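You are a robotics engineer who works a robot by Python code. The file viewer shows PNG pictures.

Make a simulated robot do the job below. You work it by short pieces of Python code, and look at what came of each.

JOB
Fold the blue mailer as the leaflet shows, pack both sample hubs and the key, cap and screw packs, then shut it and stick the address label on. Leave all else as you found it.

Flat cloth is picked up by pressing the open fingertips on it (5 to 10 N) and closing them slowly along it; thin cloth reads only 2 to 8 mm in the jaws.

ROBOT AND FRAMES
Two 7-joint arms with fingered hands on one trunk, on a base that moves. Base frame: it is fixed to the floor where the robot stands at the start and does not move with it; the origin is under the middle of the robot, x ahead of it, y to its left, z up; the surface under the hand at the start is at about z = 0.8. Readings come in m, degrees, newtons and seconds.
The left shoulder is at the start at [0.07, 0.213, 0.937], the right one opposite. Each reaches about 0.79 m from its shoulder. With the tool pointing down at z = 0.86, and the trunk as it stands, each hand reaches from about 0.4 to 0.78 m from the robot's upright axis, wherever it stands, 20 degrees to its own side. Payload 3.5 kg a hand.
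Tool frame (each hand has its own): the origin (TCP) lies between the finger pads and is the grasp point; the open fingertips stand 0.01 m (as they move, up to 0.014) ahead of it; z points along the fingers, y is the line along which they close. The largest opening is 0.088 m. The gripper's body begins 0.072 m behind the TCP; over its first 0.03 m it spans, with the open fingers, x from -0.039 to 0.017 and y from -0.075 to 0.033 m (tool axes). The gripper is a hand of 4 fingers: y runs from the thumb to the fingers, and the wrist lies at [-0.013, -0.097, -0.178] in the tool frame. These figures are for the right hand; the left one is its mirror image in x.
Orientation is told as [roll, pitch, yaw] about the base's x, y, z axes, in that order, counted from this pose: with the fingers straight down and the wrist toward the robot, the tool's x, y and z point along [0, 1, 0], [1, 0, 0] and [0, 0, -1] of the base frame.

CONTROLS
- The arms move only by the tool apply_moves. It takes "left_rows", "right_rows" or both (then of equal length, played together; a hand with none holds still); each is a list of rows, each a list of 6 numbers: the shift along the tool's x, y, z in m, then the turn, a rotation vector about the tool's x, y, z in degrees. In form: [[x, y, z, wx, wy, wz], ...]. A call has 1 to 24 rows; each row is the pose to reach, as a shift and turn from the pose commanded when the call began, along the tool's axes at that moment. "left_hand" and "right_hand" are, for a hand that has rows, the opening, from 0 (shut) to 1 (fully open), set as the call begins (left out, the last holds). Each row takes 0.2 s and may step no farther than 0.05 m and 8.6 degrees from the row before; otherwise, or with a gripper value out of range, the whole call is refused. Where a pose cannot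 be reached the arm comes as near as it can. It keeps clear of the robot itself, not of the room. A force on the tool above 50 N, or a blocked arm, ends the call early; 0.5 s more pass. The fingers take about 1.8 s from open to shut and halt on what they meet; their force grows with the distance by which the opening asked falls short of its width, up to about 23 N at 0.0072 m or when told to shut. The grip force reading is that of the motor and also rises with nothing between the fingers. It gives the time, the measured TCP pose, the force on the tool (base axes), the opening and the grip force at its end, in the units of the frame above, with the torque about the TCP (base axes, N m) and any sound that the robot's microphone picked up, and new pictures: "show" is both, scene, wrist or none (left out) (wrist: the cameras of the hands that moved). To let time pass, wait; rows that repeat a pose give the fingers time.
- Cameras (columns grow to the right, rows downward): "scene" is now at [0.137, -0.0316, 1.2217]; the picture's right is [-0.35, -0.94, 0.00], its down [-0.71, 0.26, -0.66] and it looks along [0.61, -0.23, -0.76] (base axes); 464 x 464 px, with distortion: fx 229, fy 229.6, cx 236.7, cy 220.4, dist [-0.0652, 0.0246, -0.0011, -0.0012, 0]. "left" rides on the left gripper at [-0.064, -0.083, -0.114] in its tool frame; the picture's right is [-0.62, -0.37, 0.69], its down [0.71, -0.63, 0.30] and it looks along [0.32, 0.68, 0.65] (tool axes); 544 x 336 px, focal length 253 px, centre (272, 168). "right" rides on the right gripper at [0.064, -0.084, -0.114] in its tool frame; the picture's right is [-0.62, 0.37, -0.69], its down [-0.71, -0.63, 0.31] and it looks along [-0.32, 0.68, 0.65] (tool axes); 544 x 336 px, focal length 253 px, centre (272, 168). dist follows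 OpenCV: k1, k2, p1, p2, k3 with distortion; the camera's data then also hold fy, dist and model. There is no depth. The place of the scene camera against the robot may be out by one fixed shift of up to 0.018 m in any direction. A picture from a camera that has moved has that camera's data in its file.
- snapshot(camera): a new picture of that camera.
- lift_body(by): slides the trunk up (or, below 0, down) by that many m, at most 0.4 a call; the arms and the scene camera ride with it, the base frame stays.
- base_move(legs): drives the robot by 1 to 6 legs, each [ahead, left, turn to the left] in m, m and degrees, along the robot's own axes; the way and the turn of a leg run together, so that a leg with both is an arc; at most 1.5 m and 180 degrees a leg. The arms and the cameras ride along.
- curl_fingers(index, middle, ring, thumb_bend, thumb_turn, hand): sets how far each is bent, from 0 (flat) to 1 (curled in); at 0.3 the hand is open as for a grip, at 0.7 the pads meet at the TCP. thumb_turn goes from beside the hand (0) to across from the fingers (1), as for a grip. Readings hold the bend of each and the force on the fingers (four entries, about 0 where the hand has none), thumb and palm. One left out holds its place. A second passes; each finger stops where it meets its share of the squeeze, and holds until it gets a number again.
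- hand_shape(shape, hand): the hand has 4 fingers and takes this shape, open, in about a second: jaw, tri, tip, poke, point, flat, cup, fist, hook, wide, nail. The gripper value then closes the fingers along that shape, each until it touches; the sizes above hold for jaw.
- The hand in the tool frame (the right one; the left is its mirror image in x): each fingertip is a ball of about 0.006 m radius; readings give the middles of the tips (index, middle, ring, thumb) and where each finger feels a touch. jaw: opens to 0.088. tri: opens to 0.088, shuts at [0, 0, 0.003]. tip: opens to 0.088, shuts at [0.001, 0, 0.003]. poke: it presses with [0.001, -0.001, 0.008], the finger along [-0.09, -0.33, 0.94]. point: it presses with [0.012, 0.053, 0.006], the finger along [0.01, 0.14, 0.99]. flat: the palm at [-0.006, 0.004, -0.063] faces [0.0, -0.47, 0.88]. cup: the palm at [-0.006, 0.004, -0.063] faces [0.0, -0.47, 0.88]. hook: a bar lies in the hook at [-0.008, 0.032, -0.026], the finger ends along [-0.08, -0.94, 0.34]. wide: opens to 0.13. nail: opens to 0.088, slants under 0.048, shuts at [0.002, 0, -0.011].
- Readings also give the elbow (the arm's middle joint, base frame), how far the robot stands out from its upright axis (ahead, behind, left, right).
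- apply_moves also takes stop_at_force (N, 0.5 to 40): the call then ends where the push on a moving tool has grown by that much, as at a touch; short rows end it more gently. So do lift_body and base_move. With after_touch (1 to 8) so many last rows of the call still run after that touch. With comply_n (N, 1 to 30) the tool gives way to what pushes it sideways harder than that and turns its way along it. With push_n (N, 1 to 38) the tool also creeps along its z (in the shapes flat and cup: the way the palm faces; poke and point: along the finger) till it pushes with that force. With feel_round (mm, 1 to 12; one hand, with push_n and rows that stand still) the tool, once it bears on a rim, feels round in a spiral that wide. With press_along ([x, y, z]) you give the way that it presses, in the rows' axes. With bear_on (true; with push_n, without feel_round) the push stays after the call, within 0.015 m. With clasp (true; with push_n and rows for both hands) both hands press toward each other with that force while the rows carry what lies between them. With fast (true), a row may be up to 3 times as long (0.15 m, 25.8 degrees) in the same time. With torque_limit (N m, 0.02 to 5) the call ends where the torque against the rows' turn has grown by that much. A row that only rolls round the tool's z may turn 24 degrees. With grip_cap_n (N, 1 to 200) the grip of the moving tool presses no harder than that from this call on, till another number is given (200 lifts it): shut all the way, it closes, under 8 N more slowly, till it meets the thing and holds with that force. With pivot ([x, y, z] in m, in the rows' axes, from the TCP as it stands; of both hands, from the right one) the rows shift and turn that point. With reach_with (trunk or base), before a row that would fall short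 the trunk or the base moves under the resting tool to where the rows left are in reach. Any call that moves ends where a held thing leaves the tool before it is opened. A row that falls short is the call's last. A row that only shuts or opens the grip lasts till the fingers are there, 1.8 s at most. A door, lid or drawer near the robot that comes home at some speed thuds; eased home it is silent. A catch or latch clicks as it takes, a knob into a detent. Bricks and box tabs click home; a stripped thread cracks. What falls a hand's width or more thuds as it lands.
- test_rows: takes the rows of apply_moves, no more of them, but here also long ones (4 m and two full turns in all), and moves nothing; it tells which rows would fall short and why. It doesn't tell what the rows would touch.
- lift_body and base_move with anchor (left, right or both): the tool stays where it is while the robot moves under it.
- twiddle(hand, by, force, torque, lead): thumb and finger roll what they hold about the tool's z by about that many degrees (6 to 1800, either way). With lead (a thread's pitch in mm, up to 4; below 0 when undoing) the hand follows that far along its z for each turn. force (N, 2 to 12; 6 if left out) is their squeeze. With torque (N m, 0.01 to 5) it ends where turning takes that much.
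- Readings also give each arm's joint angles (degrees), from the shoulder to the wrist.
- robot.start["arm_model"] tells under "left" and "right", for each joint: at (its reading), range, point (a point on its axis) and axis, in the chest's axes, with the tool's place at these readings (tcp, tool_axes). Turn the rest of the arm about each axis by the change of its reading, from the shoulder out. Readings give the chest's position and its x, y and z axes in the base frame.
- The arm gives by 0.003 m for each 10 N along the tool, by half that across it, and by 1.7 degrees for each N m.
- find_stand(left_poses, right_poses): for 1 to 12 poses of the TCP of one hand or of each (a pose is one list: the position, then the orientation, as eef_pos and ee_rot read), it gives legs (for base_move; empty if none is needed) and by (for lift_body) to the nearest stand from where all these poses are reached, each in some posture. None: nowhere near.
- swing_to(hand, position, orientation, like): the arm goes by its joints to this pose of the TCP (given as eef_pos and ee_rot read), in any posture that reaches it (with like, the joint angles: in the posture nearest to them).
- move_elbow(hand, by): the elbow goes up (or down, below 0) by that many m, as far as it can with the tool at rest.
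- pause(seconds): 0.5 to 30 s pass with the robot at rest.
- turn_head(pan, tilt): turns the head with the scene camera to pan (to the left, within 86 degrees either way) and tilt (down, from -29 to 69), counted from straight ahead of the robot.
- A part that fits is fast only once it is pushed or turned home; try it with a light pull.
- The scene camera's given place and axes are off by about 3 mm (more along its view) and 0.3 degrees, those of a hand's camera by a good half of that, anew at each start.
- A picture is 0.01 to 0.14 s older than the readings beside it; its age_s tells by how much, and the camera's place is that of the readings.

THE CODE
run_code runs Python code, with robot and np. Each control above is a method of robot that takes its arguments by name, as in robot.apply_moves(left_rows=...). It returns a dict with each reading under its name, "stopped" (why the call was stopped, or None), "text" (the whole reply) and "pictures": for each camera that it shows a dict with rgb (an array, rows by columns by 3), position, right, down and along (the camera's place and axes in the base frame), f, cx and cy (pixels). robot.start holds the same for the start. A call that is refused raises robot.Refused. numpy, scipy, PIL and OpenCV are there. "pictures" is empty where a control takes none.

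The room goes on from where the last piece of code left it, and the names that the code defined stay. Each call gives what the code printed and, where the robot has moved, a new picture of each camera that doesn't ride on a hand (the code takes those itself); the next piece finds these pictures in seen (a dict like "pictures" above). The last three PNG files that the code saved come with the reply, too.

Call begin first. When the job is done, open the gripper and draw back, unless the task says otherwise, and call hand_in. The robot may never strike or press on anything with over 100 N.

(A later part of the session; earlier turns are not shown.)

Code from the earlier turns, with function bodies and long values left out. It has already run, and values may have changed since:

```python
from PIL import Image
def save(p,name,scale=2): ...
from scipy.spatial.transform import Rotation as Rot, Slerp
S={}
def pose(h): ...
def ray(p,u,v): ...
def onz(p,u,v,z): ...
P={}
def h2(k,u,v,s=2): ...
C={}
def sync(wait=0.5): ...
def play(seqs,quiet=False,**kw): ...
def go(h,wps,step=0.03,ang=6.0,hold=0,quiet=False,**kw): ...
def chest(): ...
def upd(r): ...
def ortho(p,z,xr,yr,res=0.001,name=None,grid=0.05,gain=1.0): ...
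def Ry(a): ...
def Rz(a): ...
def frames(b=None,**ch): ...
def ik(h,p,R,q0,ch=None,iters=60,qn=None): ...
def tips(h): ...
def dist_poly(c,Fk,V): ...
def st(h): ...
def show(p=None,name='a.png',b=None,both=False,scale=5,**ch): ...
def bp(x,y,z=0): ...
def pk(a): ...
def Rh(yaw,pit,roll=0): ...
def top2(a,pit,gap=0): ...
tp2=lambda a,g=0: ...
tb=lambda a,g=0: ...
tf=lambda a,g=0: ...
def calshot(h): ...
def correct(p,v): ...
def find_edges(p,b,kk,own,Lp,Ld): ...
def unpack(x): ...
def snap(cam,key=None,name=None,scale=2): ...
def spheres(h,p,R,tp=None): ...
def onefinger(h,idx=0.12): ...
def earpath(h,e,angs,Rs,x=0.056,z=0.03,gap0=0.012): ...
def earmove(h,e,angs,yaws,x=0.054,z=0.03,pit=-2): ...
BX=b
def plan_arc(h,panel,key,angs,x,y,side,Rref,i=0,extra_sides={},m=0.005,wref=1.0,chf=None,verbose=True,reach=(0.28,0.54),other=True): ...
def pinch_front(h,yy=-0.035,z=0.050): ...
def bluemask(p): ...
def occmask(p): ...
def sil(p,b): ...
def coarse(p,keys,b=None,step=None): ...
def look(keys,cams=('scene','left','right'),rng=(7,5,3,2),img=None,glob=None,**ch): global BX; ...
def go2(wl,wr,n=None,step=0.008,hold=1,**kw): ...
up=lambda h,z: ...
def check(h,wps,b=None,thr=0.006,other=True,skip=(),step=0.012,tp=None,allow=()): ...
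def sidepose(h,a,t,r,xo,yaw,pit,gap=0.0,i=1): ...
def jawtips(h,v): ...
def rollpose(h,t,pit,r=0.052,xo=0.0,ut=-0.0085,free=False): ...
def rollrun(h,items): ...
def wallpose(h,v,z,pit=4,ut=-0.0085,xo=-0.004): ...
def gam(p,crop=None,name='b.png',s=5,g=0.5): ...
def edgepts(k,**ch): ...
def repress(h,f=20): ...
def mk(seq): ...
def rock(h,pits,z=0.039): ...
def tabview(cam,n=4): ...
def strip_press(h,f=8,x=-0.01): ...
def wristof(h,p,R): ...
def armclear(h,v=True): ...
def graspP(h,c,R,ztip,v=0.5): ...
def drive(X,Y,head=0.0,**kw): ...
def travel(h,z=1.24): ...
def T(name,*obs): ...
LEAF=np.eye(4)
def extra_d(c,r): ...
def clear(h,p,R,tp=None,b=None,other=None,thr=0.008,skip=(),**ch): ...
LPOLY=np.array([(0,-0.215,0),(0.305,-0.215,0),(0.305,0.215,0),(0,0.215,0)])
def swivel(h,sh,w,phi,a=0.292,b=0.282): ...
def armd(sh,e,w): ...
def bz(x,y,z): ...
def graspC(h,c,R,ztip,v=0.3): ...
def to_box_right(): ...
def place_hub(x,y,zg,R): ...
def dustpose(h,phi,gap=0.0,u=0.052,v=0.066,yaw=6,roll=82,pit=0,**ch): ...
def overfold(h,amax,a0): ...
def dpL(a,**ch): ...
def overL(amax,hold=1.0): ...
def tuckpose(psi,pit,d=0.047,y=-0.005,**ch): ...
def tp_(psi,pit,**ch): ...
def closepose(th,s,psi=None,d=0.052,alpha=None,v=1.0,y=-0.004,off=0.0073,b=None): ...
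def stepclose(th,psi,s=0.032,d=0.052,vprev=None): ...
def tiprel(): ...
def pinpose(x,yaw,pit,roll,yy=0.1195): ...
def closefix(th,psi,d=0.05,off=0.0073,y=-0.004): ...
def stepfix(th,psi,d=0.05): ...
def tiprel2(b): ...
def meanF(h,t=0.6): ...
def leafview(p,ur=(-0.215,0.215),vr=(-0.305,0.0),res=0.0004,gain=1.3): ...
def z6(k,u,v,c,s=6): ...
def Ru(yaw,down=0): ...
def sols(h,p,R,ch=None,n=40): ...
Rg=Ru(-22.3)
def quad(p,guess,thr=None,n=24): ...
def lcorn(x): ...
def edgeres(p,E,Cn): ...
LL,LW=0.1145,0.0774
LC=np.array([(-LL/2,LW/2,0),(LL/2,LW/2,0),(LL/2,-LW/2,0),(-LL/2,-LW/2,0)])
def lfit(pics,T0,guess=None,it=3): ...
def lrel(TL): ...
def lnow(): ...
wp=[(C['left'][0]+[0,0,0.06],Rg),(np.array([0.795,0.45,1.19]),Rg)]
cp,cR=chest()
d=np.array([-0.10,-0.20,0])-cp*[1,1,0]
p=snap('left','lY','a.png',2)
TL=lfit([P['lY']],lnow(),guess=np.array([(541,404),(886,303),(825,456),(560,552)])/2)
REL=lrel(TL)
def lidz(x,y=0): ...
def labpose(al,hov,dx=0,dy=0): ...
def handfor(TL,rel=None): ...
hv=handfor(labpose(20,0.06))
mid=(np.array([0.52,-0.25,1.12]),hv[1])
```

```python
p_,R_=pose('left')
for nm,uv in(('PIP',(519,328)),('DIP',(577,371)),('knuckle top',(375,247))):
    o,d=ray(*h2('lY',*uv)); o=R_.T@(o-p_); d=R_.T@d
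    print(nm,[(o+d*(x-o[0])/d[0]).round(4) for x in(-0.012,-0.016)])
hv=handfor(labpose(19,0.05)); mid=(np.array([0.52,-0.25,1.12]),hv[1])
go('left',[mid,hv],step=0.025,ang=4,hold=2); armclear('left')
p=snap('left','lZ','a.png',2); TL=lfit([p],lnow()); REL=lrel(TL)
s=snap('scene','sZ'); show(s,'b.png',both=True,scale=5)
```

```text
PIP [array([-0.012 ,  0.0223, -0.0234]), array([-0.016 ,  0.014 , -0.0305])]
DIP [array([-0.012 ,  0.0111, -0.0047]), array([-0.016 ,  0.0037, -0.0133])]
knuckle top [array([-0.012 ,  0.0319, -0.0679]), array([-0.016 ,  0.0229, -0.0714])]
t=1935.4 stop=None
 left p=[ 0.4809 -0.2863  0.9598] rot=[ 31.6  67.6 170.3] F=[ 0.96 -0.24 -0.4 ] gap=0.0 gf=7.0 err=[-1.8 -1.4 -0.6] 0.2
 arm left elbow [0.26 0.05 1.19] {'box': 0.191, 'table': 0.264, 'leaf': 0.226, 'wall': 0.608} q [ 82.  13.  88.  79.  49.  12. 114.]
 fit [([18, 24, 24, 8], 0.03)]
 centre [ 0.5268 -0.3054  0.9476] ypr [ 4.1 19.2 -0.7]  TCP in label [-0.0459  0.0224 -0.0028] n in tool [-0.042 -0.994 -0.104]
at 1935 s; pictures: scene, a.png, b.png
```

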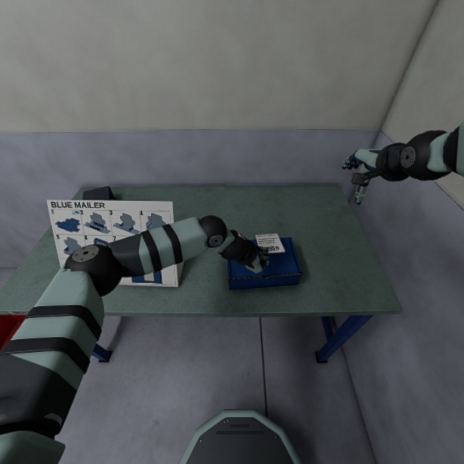

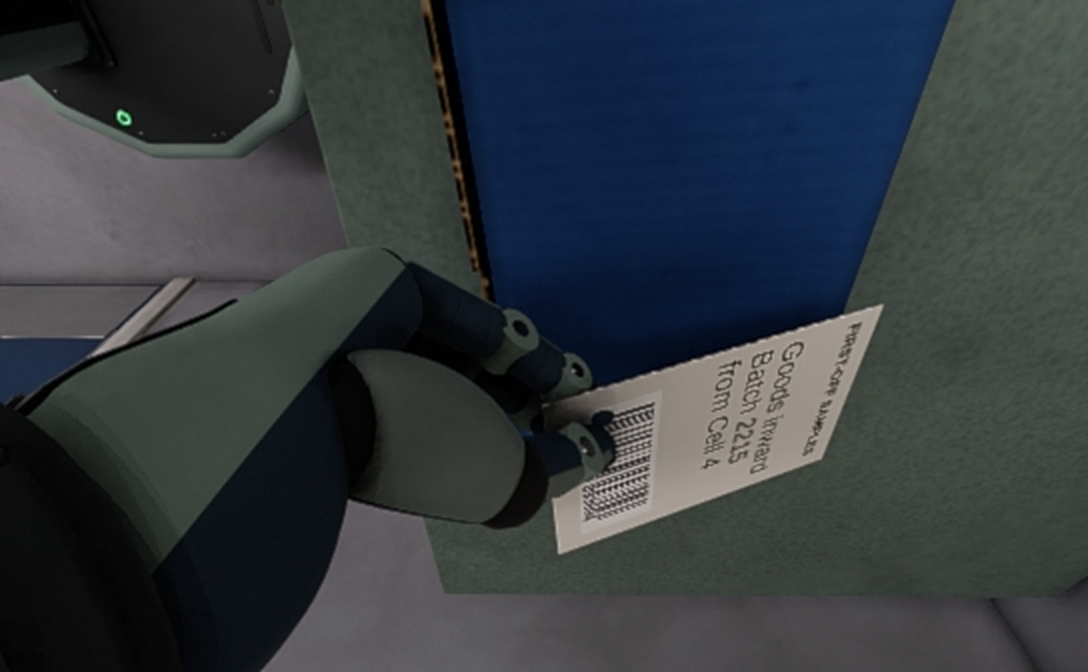

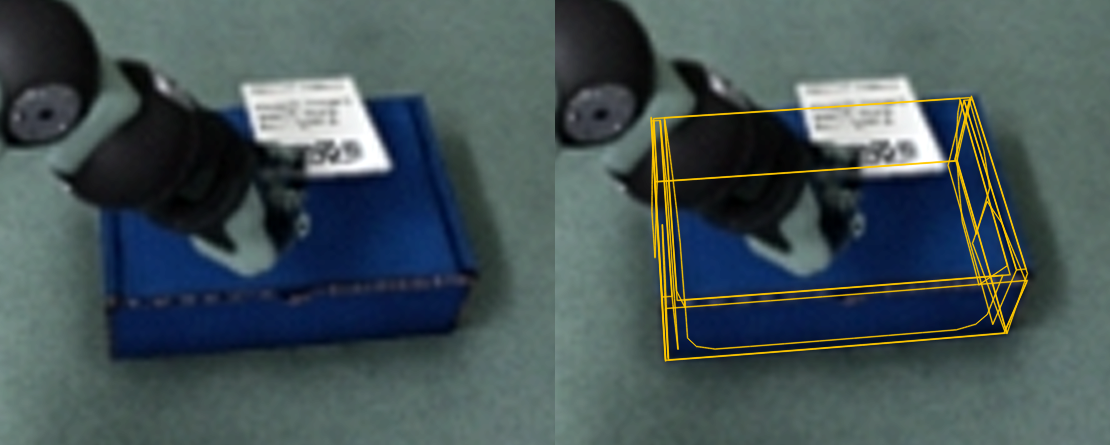

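```python
for X in(0.0,0.03):
    ch=(np.array([X,-0.206,1.238]),np.eye(3))
    q,e,el=ik('left',*handfor(labpose(19,0.0)),S['left_joint angles'],ch=ch); print(X,'L',q.round(),round(e,4),el.round(2))
    s=sols('right',bz(0.047,-0.02,0.89),Rh(80,-20),ch=ch,n=15); print('  R',[(round(m),q.round(),el.round(2)) for m,q,el in s[:2]])
print([k for k in P])
```

```text
0.0 L [ 74.  18.  84.  99.  46.  28. 121.] 0.0 [0.35 0.07 1.16]
  R [(54, array([  78.,   31.,   69.,   61.,   13.,  -41., -117.]), array([ 0.33, -0.55,  1.18])), (48, array([ 87.,  25.,  36.,  58., -27., -40., -87.]), array([ 0.34, -0.53,  1.2 ]))]
0.03 L [ 73.  19.  83. 106.  47.  33. 125.] 0.0002 [0.37 0.07 1.15]
  R [(46, array([  73.,   38.,   81.,   71.,   24.,  -34., -126.]), array([ 0.34, -0.58,  1.16])), (38, array([  68.,   37.,   94.,   69.,   36.,  -31., -134.]), array([ 0.33, -0.57,  1.14]))]
['s0', 's1', 's2', 's3', 's4', 's5', 'l5', 'r5', 'lA', 'lB', 'lC', 's6', 's7', 'r6', 'rA', 'rB', 'rC', 'lD', 'hs_jaw', 'hs_tip', 'hs_nail', 'hs_poke', 'hs_point', 'hs_flat', 'hs_hook', 'hs_tri', 's8', 's9', 'last_scene', 'last_left', 'last_right', 'tabL', 'tabR', 'sA', 'lE', 'rE', 'rF', 'rG', 'rH', 'rI', 'sB', 'lF', 'rJ', 'lG', 'rK', 'lH', 'lI', 'lJ', 'rL', 'rM', 'rN', 'lK', 'rO', 'rP', 'rQ', 'rR', 'rS', 'rT', 'rU', 'lL', 'lM', 'lN', 'lO', 'sO', 'lP', 'lQ', 'lR', 'lS', 'lT', 'lU', 'lV', 'lW', 'lX', 'lY', 'lZ', 'sZ']
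at 1935 s; pictures: none, as the robot has not moved
```

```python
im=leafview(P['sO'],ur=(-0.215,0.215),vr=(-0.305,0.0),res=0.0004); Image.fromarray(im).save('a.png')
drive(0.01,-0.206,0.0,anchor='left'); armclear('left')
r=upd(robot.hand_shape(shape='poke',hand='right')); print(tips('right'))
p=snap('left','l10','b.png',2); TL=lfit([p],lnow()); REL=lrel(TL)
```

```text
drive None [ 0.009 -0.206  1.237] -0.1 
 arm left elbow [0.36 0.07 1.19] {'box': 0.191, 'table': 0.263, 'leaf': 0.197, 'wall': 0.61} q [ 80.  19.  87. 107.  53.  27. 131.]
[[ 0.0007  0.0065  0.0038]
 [-0.0069 -0.0029 -0.0345]
 [-0.0204 -0.0065 -0.0434]
 [ 0.0091  0.001  -0.0332]]
 fit [([19, 24, 24, 9], 0.01)]
 centre [ 0.5264 -0.3056  0.947 ] ypr [ 3.4 20.8 -1.2]  TCP in label [-0.0449  0.0232 -0.0029] n in tool [-0.065 -0.994 -0.089]
at 1940 s; pictures: scene, a.png, b.png
```

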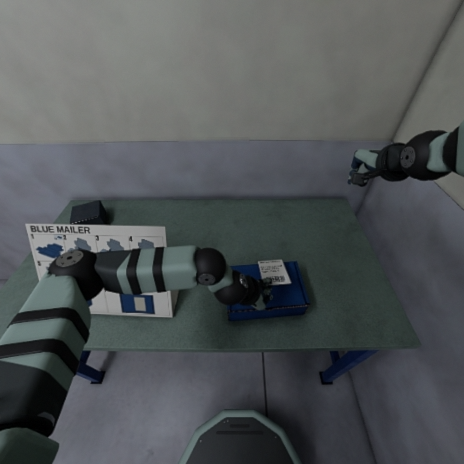

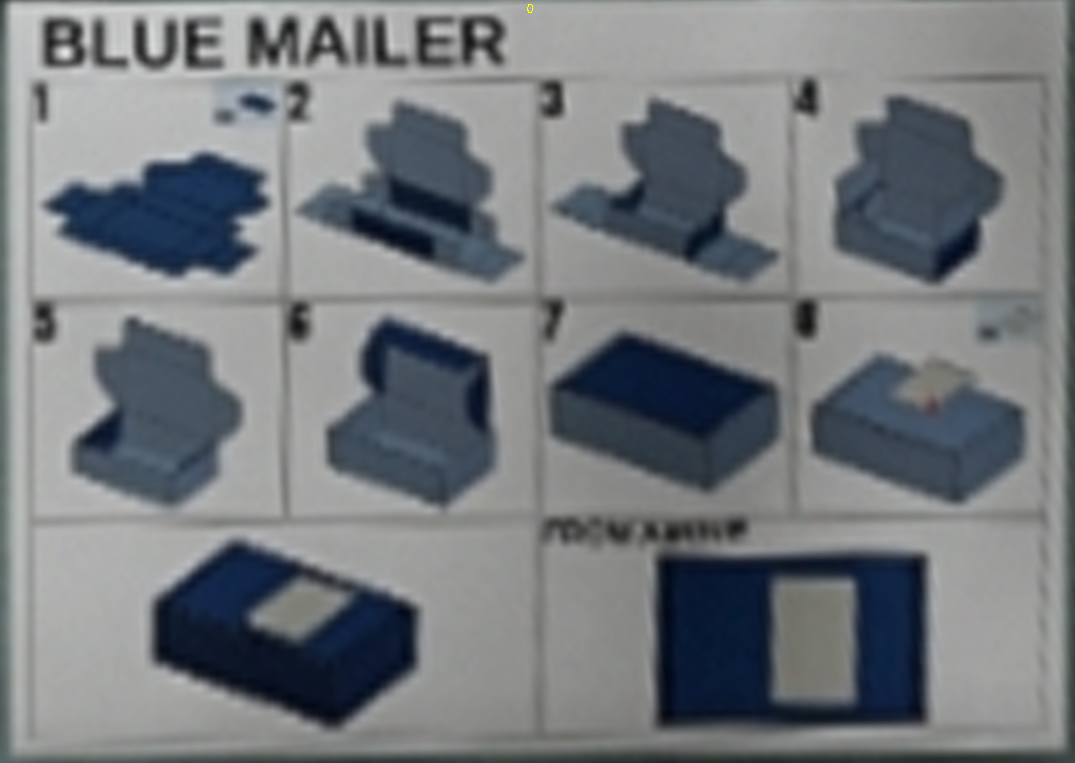

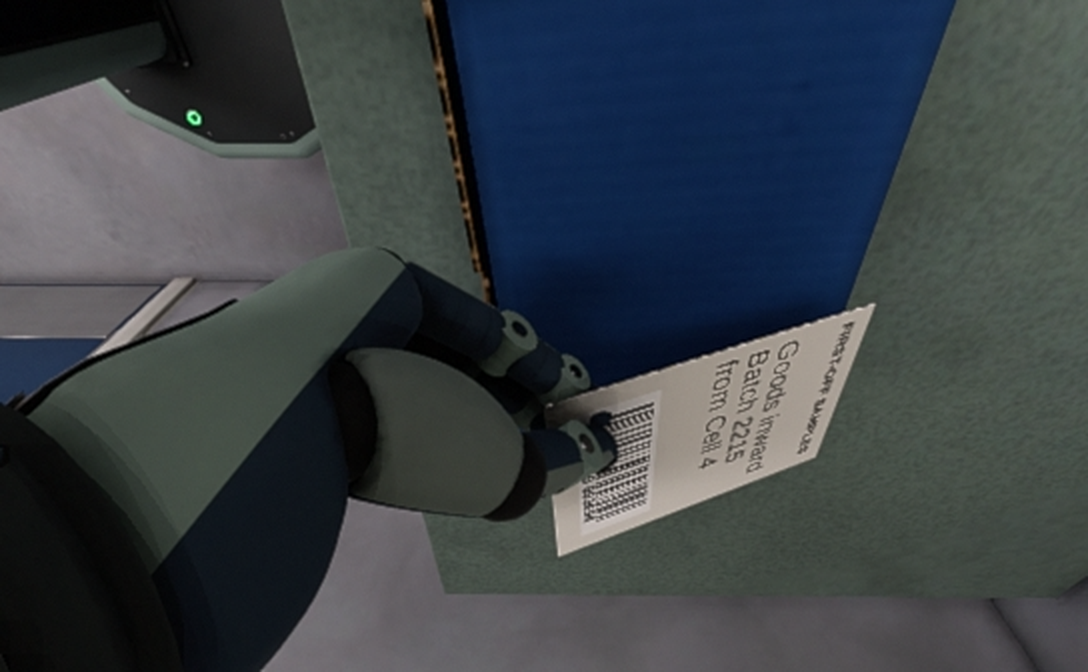

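```python
RP=Rh(80,-20); TIPR=np.array([0.0007,0.0065,0.0038])
pk_=lambda x,y,z,R=None:(bz(x,y,z)-(RP if R is None else R)@TIPR,RP if R is None else R)
wp=[(np.array([0.59,-0.44,1.12]),Rh(45,-20)),pk_(0.047,-0.075,1.0)]
if check('right',wp,thr=0.03): go('right',wp,hold=2)
armclear('right')
look(['x','y','yaw'],img=('scene','right'))
TL=lfit([P['last_left'],P['last_right']],lnow()); REL=lrel(TL)
```

```text
every row is in reach 
t=1944.6 stop=None
 right p=[ 0.5765 -0.3621  1.0008] rot=[  0.  -19.9  79.7] F=[ 0.45 -0.23 -0.1 ] gap=0.0 gf=0.1 err=[-0.1  0.4 -0.5] 0.3
 arm right elbow [ 0.35 -0.51  1.29] {'box': 0.234, 'table': 0.289, 'leaf': 0.471, 'wall': 0.275} q [107.  18.  -6.  61. -70. -28. -52.]
fit: x=0.5226 y=-0.2873 yaw=4.3(0.1) | n 643 med 0.49
 fit [([18, 24, 24, 9], 0.21), ([11, 24, 24, 13], 0.23)]
 centre [ 0.5269 -0.3061  0.9452] ypr [ 5.3 20.7 -1.1]  TCP in label [-0.0454  0.0246 -0.0012] n in tool [-0.069 -0.993 -0.096]
at 1945 s; pictures: scene, a.png, b.png
```

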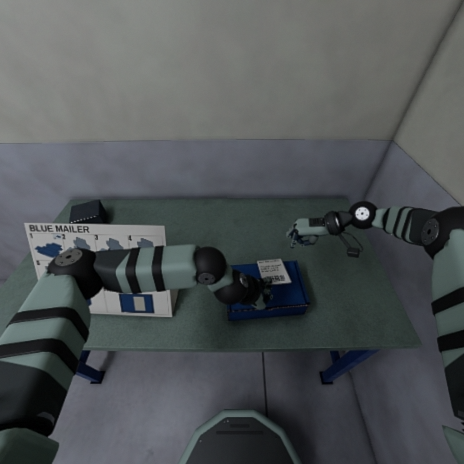

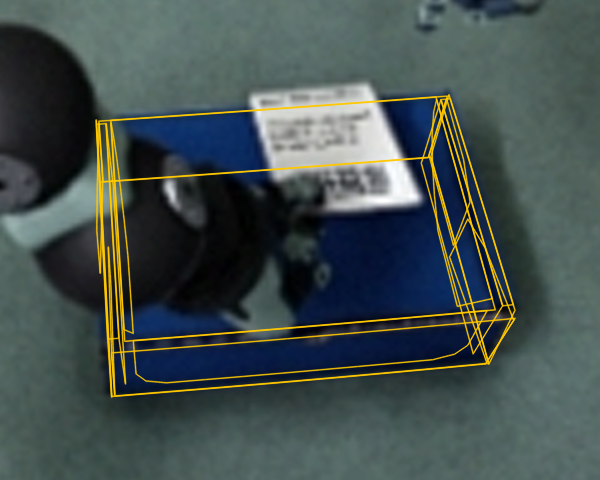

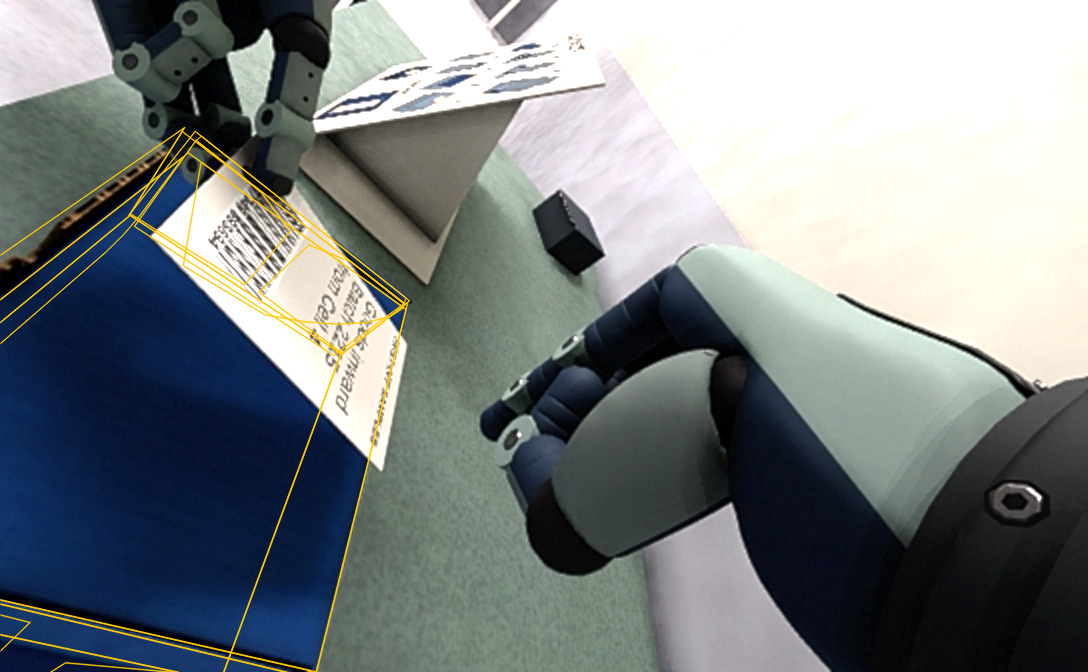

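```python
look(['x','y','yaw','front','lid'],img=(),front=89.5)
def servoL(al,hov,n=2,**kw):
    global TL,REL
    tg=handfor(labpose(al,hov,**kw))
    go('left',(tg[0]-OFF[0],tg[1]),step=0.01,ang=2,hold=3,quiet=True)
    OFF[0]=OFF[0]+(pose('left')[0]-tg[0])
    go('left',(tg[0]-OFF[0],tg[1]),step=0.01,ang=2,hold=2,quiet=True)
    return lmeas()
def lbox(TL):
    Rb_=Rz(BX['yaw']); cn=TL[0]+LC@TL[1].T; q=(cn-bp(0,0))@Rb_
    q[:,2]=[c[2]-lidz(a[0],a[1]) for c,a in zip(cn,q)]
    print(' corners in box (nl,fl,fr,nr) mm',(q*1000).round(1).tolist()); return q
def lmeas():
    global TL,REL
    pl,pr=snap('left'),snap('right'); TL=lfit([pl,pr],lnow()); REL=lrel(TL); return lbox(TL)
OFF=[np.zeros(3)]
q=servoL(19,0.007)
st('left'); print(clear('left',*pose('left'),thr=0.03))
save(P['last_left'],'a.png',2); show(P['last_right'],'b.png')
```

```text
fit: x=0.5230 y=-0.2886 yaw=4.4(0.1) front=88.9(0.2) lid=88.7(0.2) | n 596 med 0.5
 fit [([17, 24, 24, 9], 0.2), ([15, 24, 24, 15], 0.15)]
 centre [ 0.5274 -0.3088  0.9056] ypr [ 2.8 19.9 -1.3]  TCP in label [-0.0466  0.0236 -0.0011] n in tool [-0.089 -0.992 -0.093]
 corners in box (nl,fl,fr,nr) mm [[-50.2, 19.8, 41.7], [57.4, 16.7, 5.1], [55.8, -60.7, 6.7], [-51.8, -57.6, 43.3]]
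left p [ 0.482  -0.2874  0.92  ] rot [ 28.   68.9 165.7] F [ 0.65 -0.8  -0.5 ] T [-0.01 -0.02  0.01] ff [2.5, 3.9, 0.0, 0.1, 6.5, 0.0] gap 0.0
front:middle 18,index 24 | lid:middle 14,index 16,index_tip 26 | tuck:middle 14,index 19,ring 30
at 1947 s; pictures: scene, a.png, b.png
```

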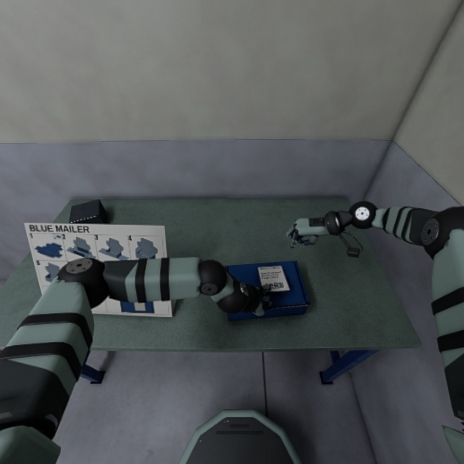

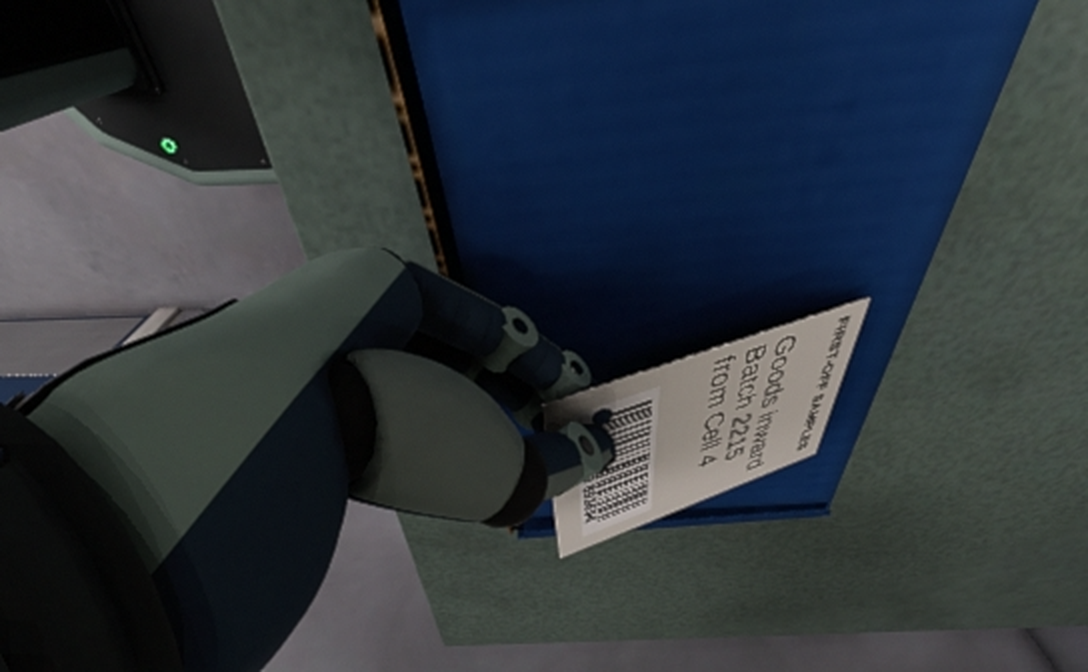

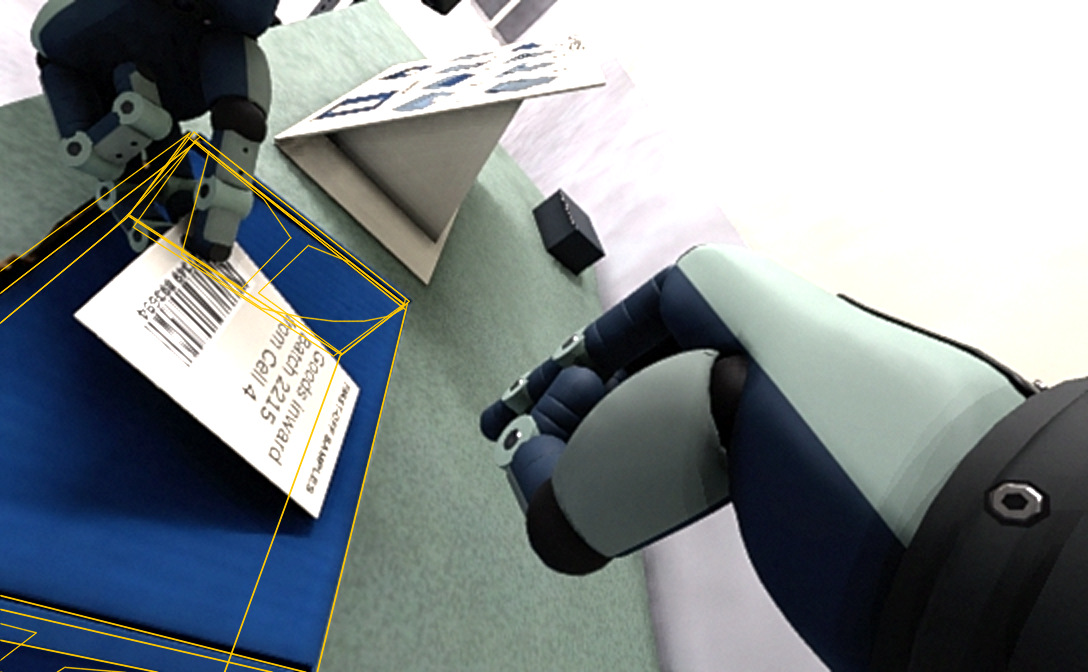

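```python
tb_=lambda X:(Rz(BX['yaw']).T@(X-bp(0,0))*1000).round(1)
for z in(0.878,0.881):
    print(z,'BR from left',tb_(onz(*h2('last_left',829,512),z)),'BL from right',tb_(onz(*h2('last_right',408,303),z)),'BR from right',tb_(onz(*h2('last_right',314,668),z)))
q=servoL(19,0.003,dx=-0.0005)
q=servoL(18.5,-0.001,dx=-0.0005)
wp=[pk_(0.047,-0.03,0.94),pk_(0.047,-0.02,0.905)]
if check('right',wp,thr=0.025): go('right',wp,step=0.015,hold=2)
q=lmeas()
save(P['last_left'],'a.png',2); save(P['last_right'],'b.png',2)
```

```text
0.878 BR from left [  79.5 -119.3   76. ] BL from right [ 78.4 120.8  76. ] BR from right [  76.  -108.8   76. ]
0.881 BR from left [  77.  -114.3   79. ] BL from right [ 76.6 116.3  79. ] BR from right [  74.3 -109.9   79. ]
 fit [([13, 24, 24, 6], 0.21), ([15, 24, 24, 14], 0.16)]
 centre [ 0.5278 -0.3085  0.901 ] ypr [ 2.8 19.  -1.1]  TCP in label [-0.0469  0.0236 -0.0004] n in tool [-0.093 -0.991 -0.1  ]
 corners in box (nl,fl,fr,nr) mm [[-50.0, 20.0, 36.3], [58.2, 16.9, 1.5], [56.5, -60.4, 2.9], [-51.7, -57.4, 37.7]]
 fit [([12, 24, 24, 3], 0.15), ([13, 24, 24, 10], 0.17)]
 centre [ 0.5269 -0.3078  0.898 ] ypr [ 4.4 18.7  0.4]  TCP in label [-0.0471  0.0232 -0.0008] n in tool [-0.091 -0.992 -0.092]
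 corners in box (nl,fl,fr,nr) mm [[-51.7, 19.3, 34.0], [56.7, 19.3, -0.3], [56.5, -58.1, -0.8], [-51.9, -58.1, 33.5]]
   near [ 0.571 -0.312  0.906] lid:index_tip 17,index 22
   every row is in reach 
t=1952.8 stop=None
 right p=[ 0.5694 -0.3112  0.9075] rot=[  0.  -19.9  79.7] F=[-0.1  -0.02 -0.4 ] gap=0.0 gf=0.1 err=[-1.4  1.1  1.2] 0.3
 fit [([12, 18, 14, 4], 0.19), ([13, 11, 20, 0], 0.21)]
 centre [ 0.5269 -0.3067  0.899 ] ypr [ 5.6 17.1  1.8]  TCP in label [-0.0464  0.0233 -0.0008] n in tool [-0.059 -0.993 -0.1  ]
 corners in box (nl,fl,fr,nr) mm [[-52.7, 19.2, 34.3], [56.7, 21.5, 3.1], [57.6, -55.9, 0.8], [-51.8, -58.1, 32.0]]
at 1953 s; pictures: scene, a.png, b.png
```

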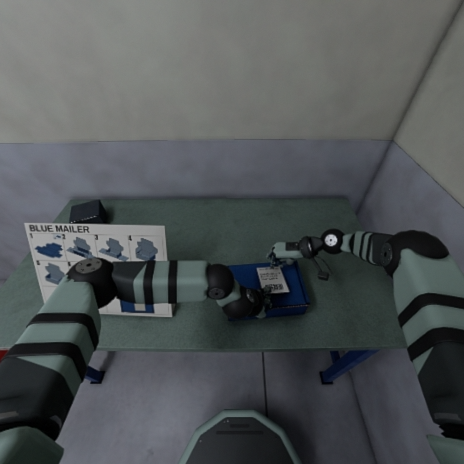

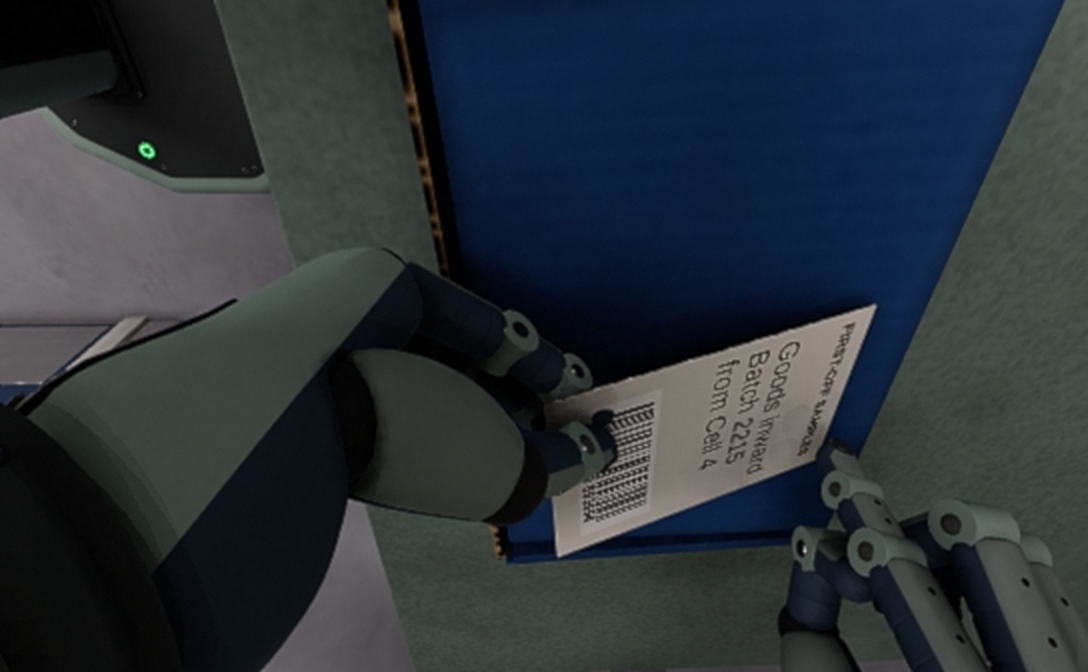

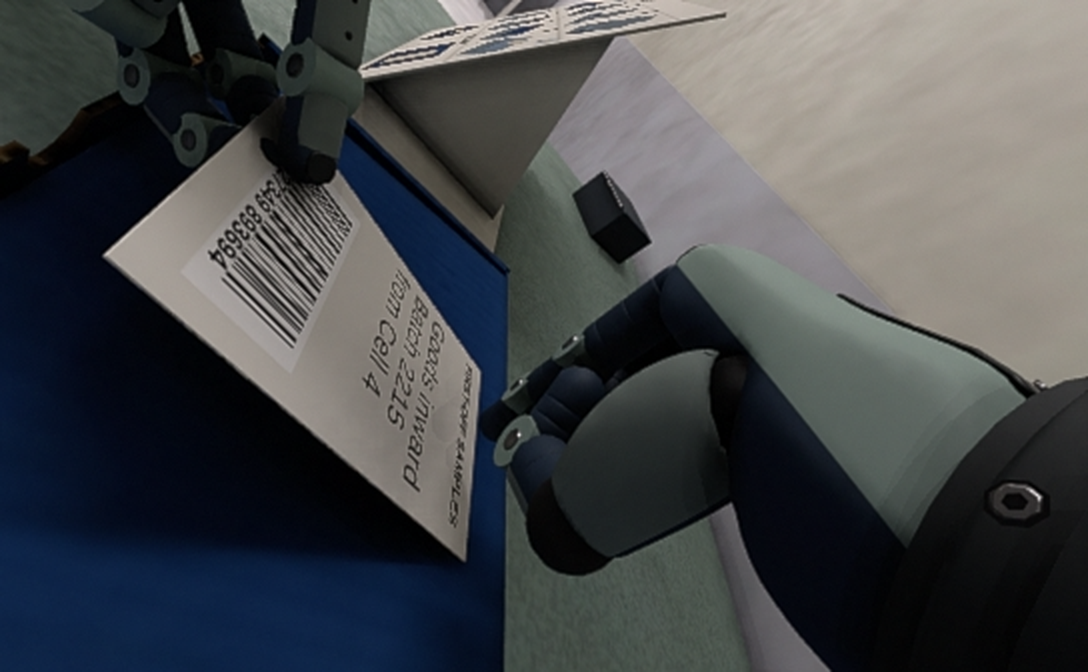

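```python
go('left',(C['left'][0]+[-0.0005,-0.0004,-0.003],C['left'][1]),hold=2,quiet=True)
e=pose('right')[0]-C['right'][0]
tg=pk_(0.049,-0.02,0.8925)
go('right',(tg[0]-e,RP),step=0.005,hold=2); print('tip',tb_(pose('right')[0]+pose('right')[1]@tips('right')[0]))
q=lmeas()
dn=(RP.T@np.array([0,0,-1.])).tolist()
r=play({'right':[C['right']]*8},push_n=2.5,press_along=dn,bear_on=True); print('tip',tb_(pose('right')[0]+pose('right')[1]@tips('right')[0]),S['right_finger forces'],S.get('right_mean force'))
q=lmeas()
save(P['last_left'],'a.png',2); save(P['last_right'],'b.png',2)
```

```text
t=1954.6 stop=None
 right p=[ 0.575  -0.3122  0.8941] rot=[  0.  -19.9  79.7] F=[-0.15  0.28 -0.6 ] gap=0.0 gf=0.0 err=[0.6 0.9 1.3] 0.3
tip [ 47.7 -26.1  89.6]
 fit [([10, 6, 12, 3], 0.4), ([13, 4, 17, 13], 0.15)]
 centre [ 0.5278 -0.3087  0.8965] ypr [ 6.  16.1  1.4]  TCP in label [-0.0469  0.0245 -0.0012] n in tool [-0.053 -0.992 -0.118]
 corners in box (nl,fl,fr,nr) mm [[-52.6, 16.8, 30.7], [57.4, 19.7, 1.4], [58.9, -57.7, -0.4], [-51.1, -60.6, 28.9]]
t=1956.6 stop=None
 right p=[ 0.5745 -0.3123  0.8906] rot=[ -0.1 -19.9  79.7] F=[ 0.18 -0.98  2.6 ] gap=0.0 gf=0.0 err=[ 0.1  0.8 -2.2] 0.4
tip [ 47.2 -26.1  86.1] [3.2, 0.1, 0.1, 0.0, 0.0, 0.0] [0.24, -0.31, 1.3]
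 fit [([18, 12, 15, 6], 0.13), ([0, 0, 0, 0], nan)]
 centre [ 0.5277 -0.3056  0.8985] ypr [ 5.6 17.1  0.2]  TCP in label [-0.0469  0.0213 -0.0035] n in tool [-0.078 -0.99  -0.118]
 corners in box (nl,fl,fr,nr) mm [[-52.1, 20.3, 32.8], [57.3, 22.5, 1.6], [58.8, -54.9, 1.4], [-50.6, -57.1, 32.6]]
at 1957 s; pictures: scene, a.png, b.png
```

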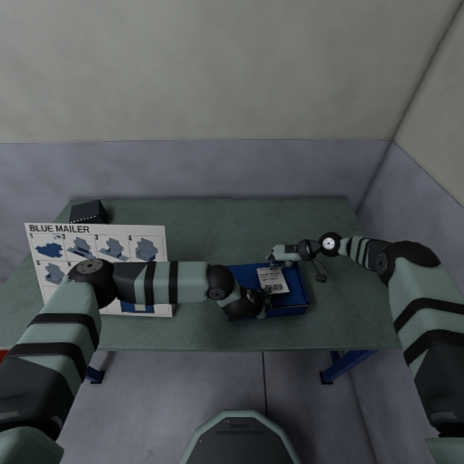

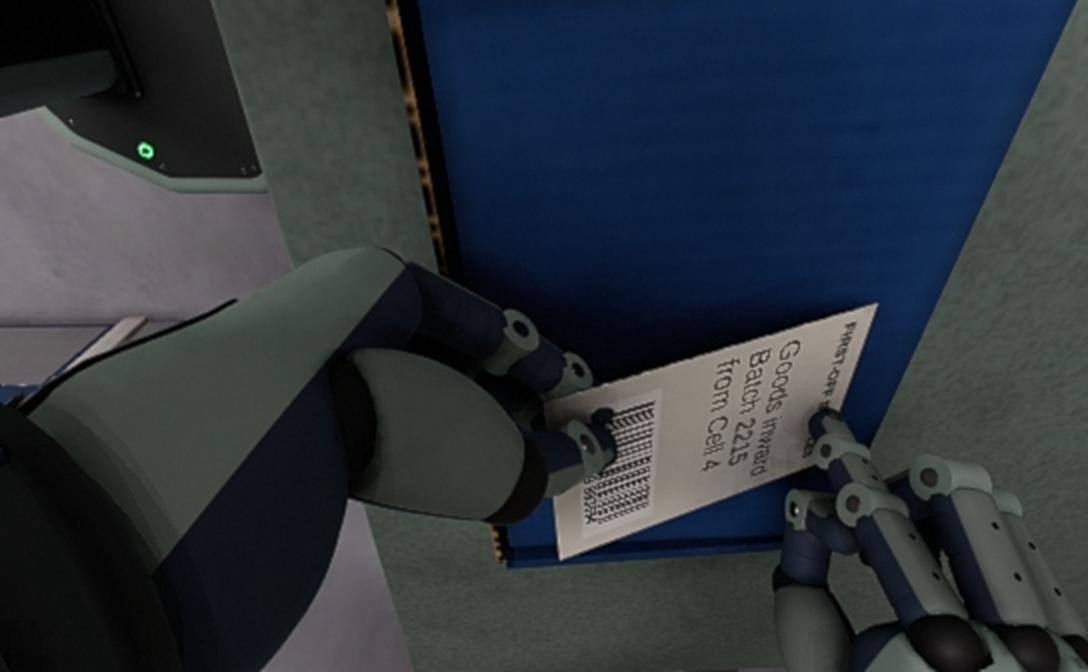

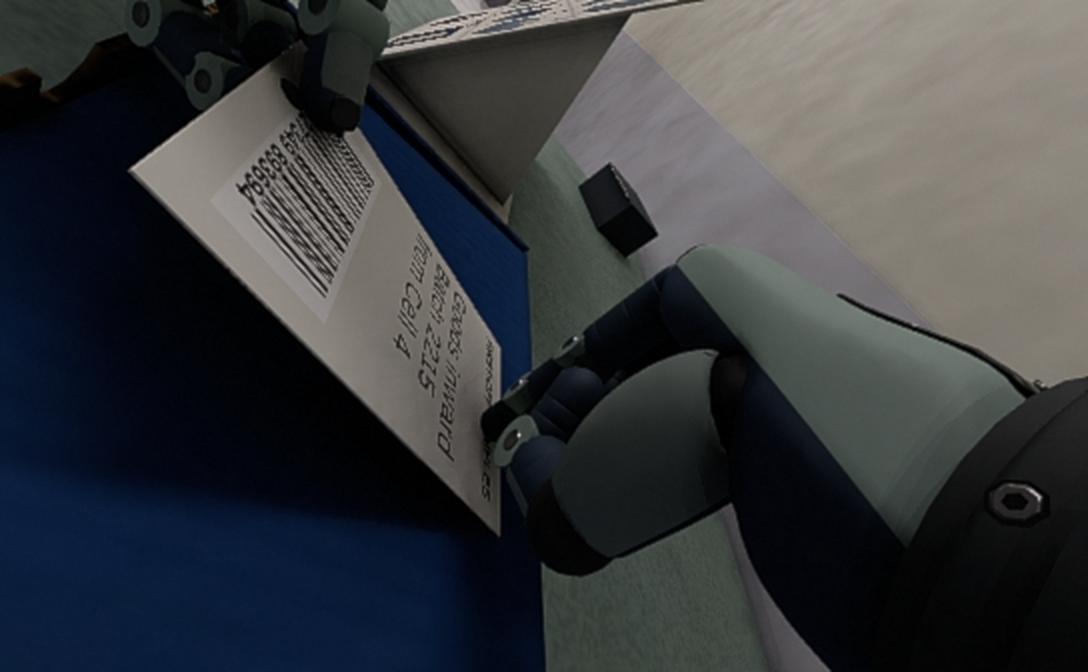

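```python
r=upd(robot.curl_fingers(hand='left',thumb_bend=0.56)); print(tips('left'),S['left_finger forces'],S['right_finger forces'])
p=snap('left',None,'c.png',2)
bx=Rz(BX['yaw'])@[1,0,0]
p0,R0_=C['left']
print(clear('left',p0-0.015*bx,R0_,thr=0.02),'//',clear('left',p0-0.03*bx,R0_,thr=0.02))
go('left',(p0-0.034*bx,R0_),step=0.004,hold=2); print(S['right_finger forces'])
p=snap('left',None,'a.png',2); p=snap('right',None,'b.png',2)
```

```text
[[-0.0082  0.0035  0.0034]
 [ 0.0066  0.0031  0.0026]
 [ 0.02   -0.0041 -0.055 ]
 [ 0.0015 -0.0196  0.0029]] [0.2, 0.1, 0.0, 0.0, 0.0, 0.1] [3.1, 0.1, 0.1, 0.0, 0.0, 0.1]
front:middle 10,index 11 | lid:index 8,middle 9,index_tip 15 | tuck:index 8,middle 9,middle_tip 19 // front:index 14,middle 17 | lid:index 12,index_tip 15,middle 16 | tuck:index 12,index_tip 15,middle 16
t=1960.0 stop=None
 left p=[ 0.4464 -0.2906  0.9086] rot=[ 20.9  69.4 161.8] F=[-0.07  0.39 -0.2 ] gap=0.0127 gf=0.1 err=[ 0.6  0.7 -0.4] 0.1
[0.1, 0.0, 0.1, 0.1, 0.0, 0.1]
at 1960 s; pictures: scene, c.png, a.png, b.png
```

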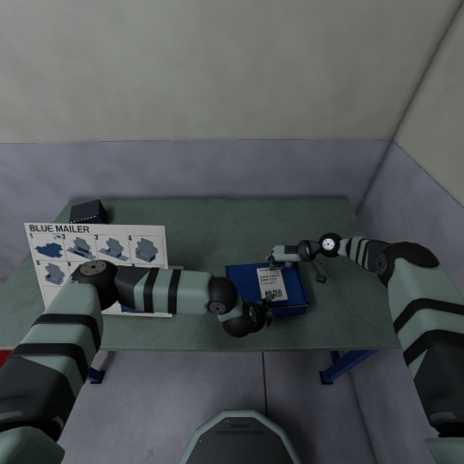

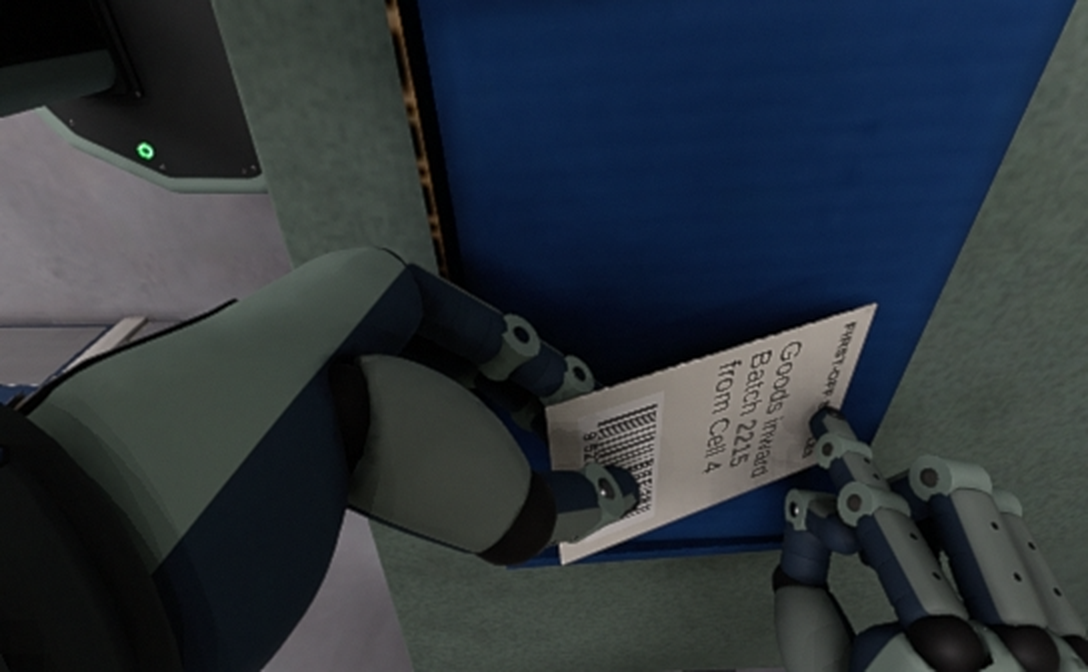

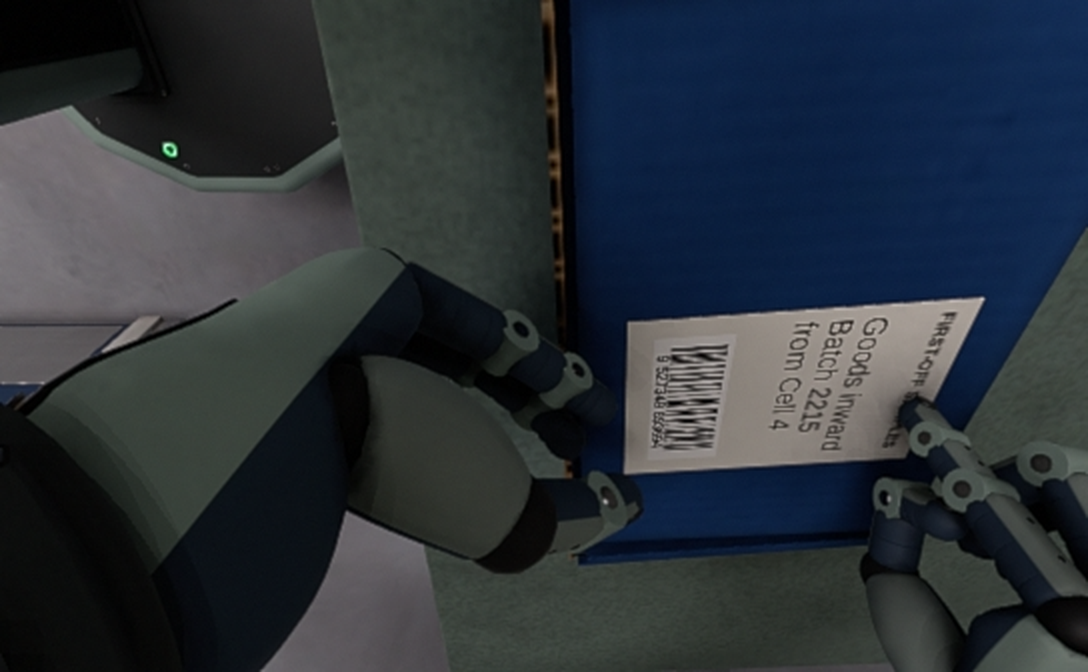

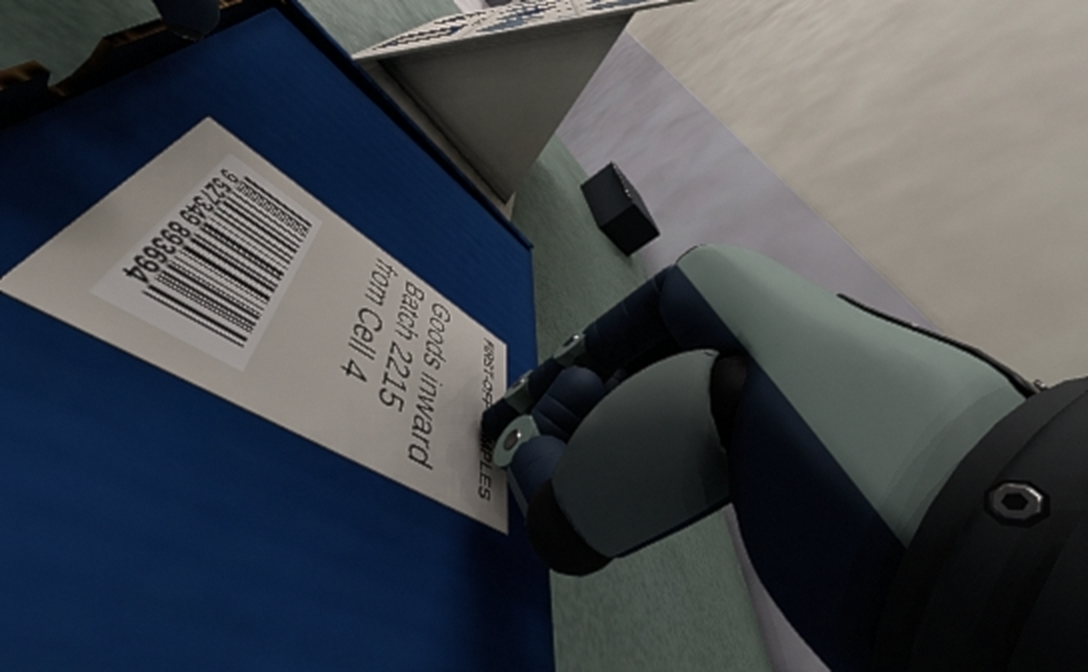

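```python
sync()
go('right',up('right',0.09),step=0.015,hold=1)
go('left',(C['left'][0]+[-0.01,0.02,0.08],C['left'][1]),step=0.015,hold=2)
look(['x','y','yaw','front','lid','z'],img=())
TL=lfit([P['last_left'],P['last_right']],(bz(0,-0.02,0.880),Rz(BX['yaw']+1)),it=4); q=lbox(TL); print(q.mean(0),Rot.from_matrix(TL[1]).as_euler('ZYX',degrees=True),BX['yaw'])
ims=[ortho(P['last_'+c],0.880,(0.42,0.63),(-0.44,-0.14),0.0006,grid=0,gain=1.5) for c in('scene','left','right')]
Image.fromarray(np.hstack(ims)).save('a.png'); show(P['last_right'],'b.png')
```

```text
t=1962.4 stop=None
 right p=[ 0.5745 -0.312   0.9769] rot=[  0.  -19.9  79.7] F=[-0.19 -0.64 -1.  ] gap=0.0 gf=0.1 err=[-0.7 -0.4  0. ] 0.1
t=1964.1 stop=None
 left p=[ 0.4362 -0.2708  0.9902] rot=[ 21.   69.3 161.8] F=[ 0.1   0.02 -0.1 ] gap=0.0134 gf=0.2 err=[-0.2 -0.5  1.3] 0.1
fit: x=0.5214 y=-0.2879 yaw=4.8(0.1) front=90.3(0.3) lid=90.1(0.3) z=0.8050 | n 668 med 0.49
 fit [([24, 24, 12, 3], 0.36), ([24, 24, 8, 3], 0.25)]
 corners in box (nl,fl,fr,nr) mm [[-56.1, 19.3, -5.5], [58.3, 21.6, -2.2], [59.8, -55.8, -2.0], [-54.6, -58.1, -5.3]]
[ 0.0018 -0.0183 -0.0038] [ 5.9463 -1.7677 -0.1675] 4.795859238687416
at 1964 s; pictures: scene, a.png, b.png
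```

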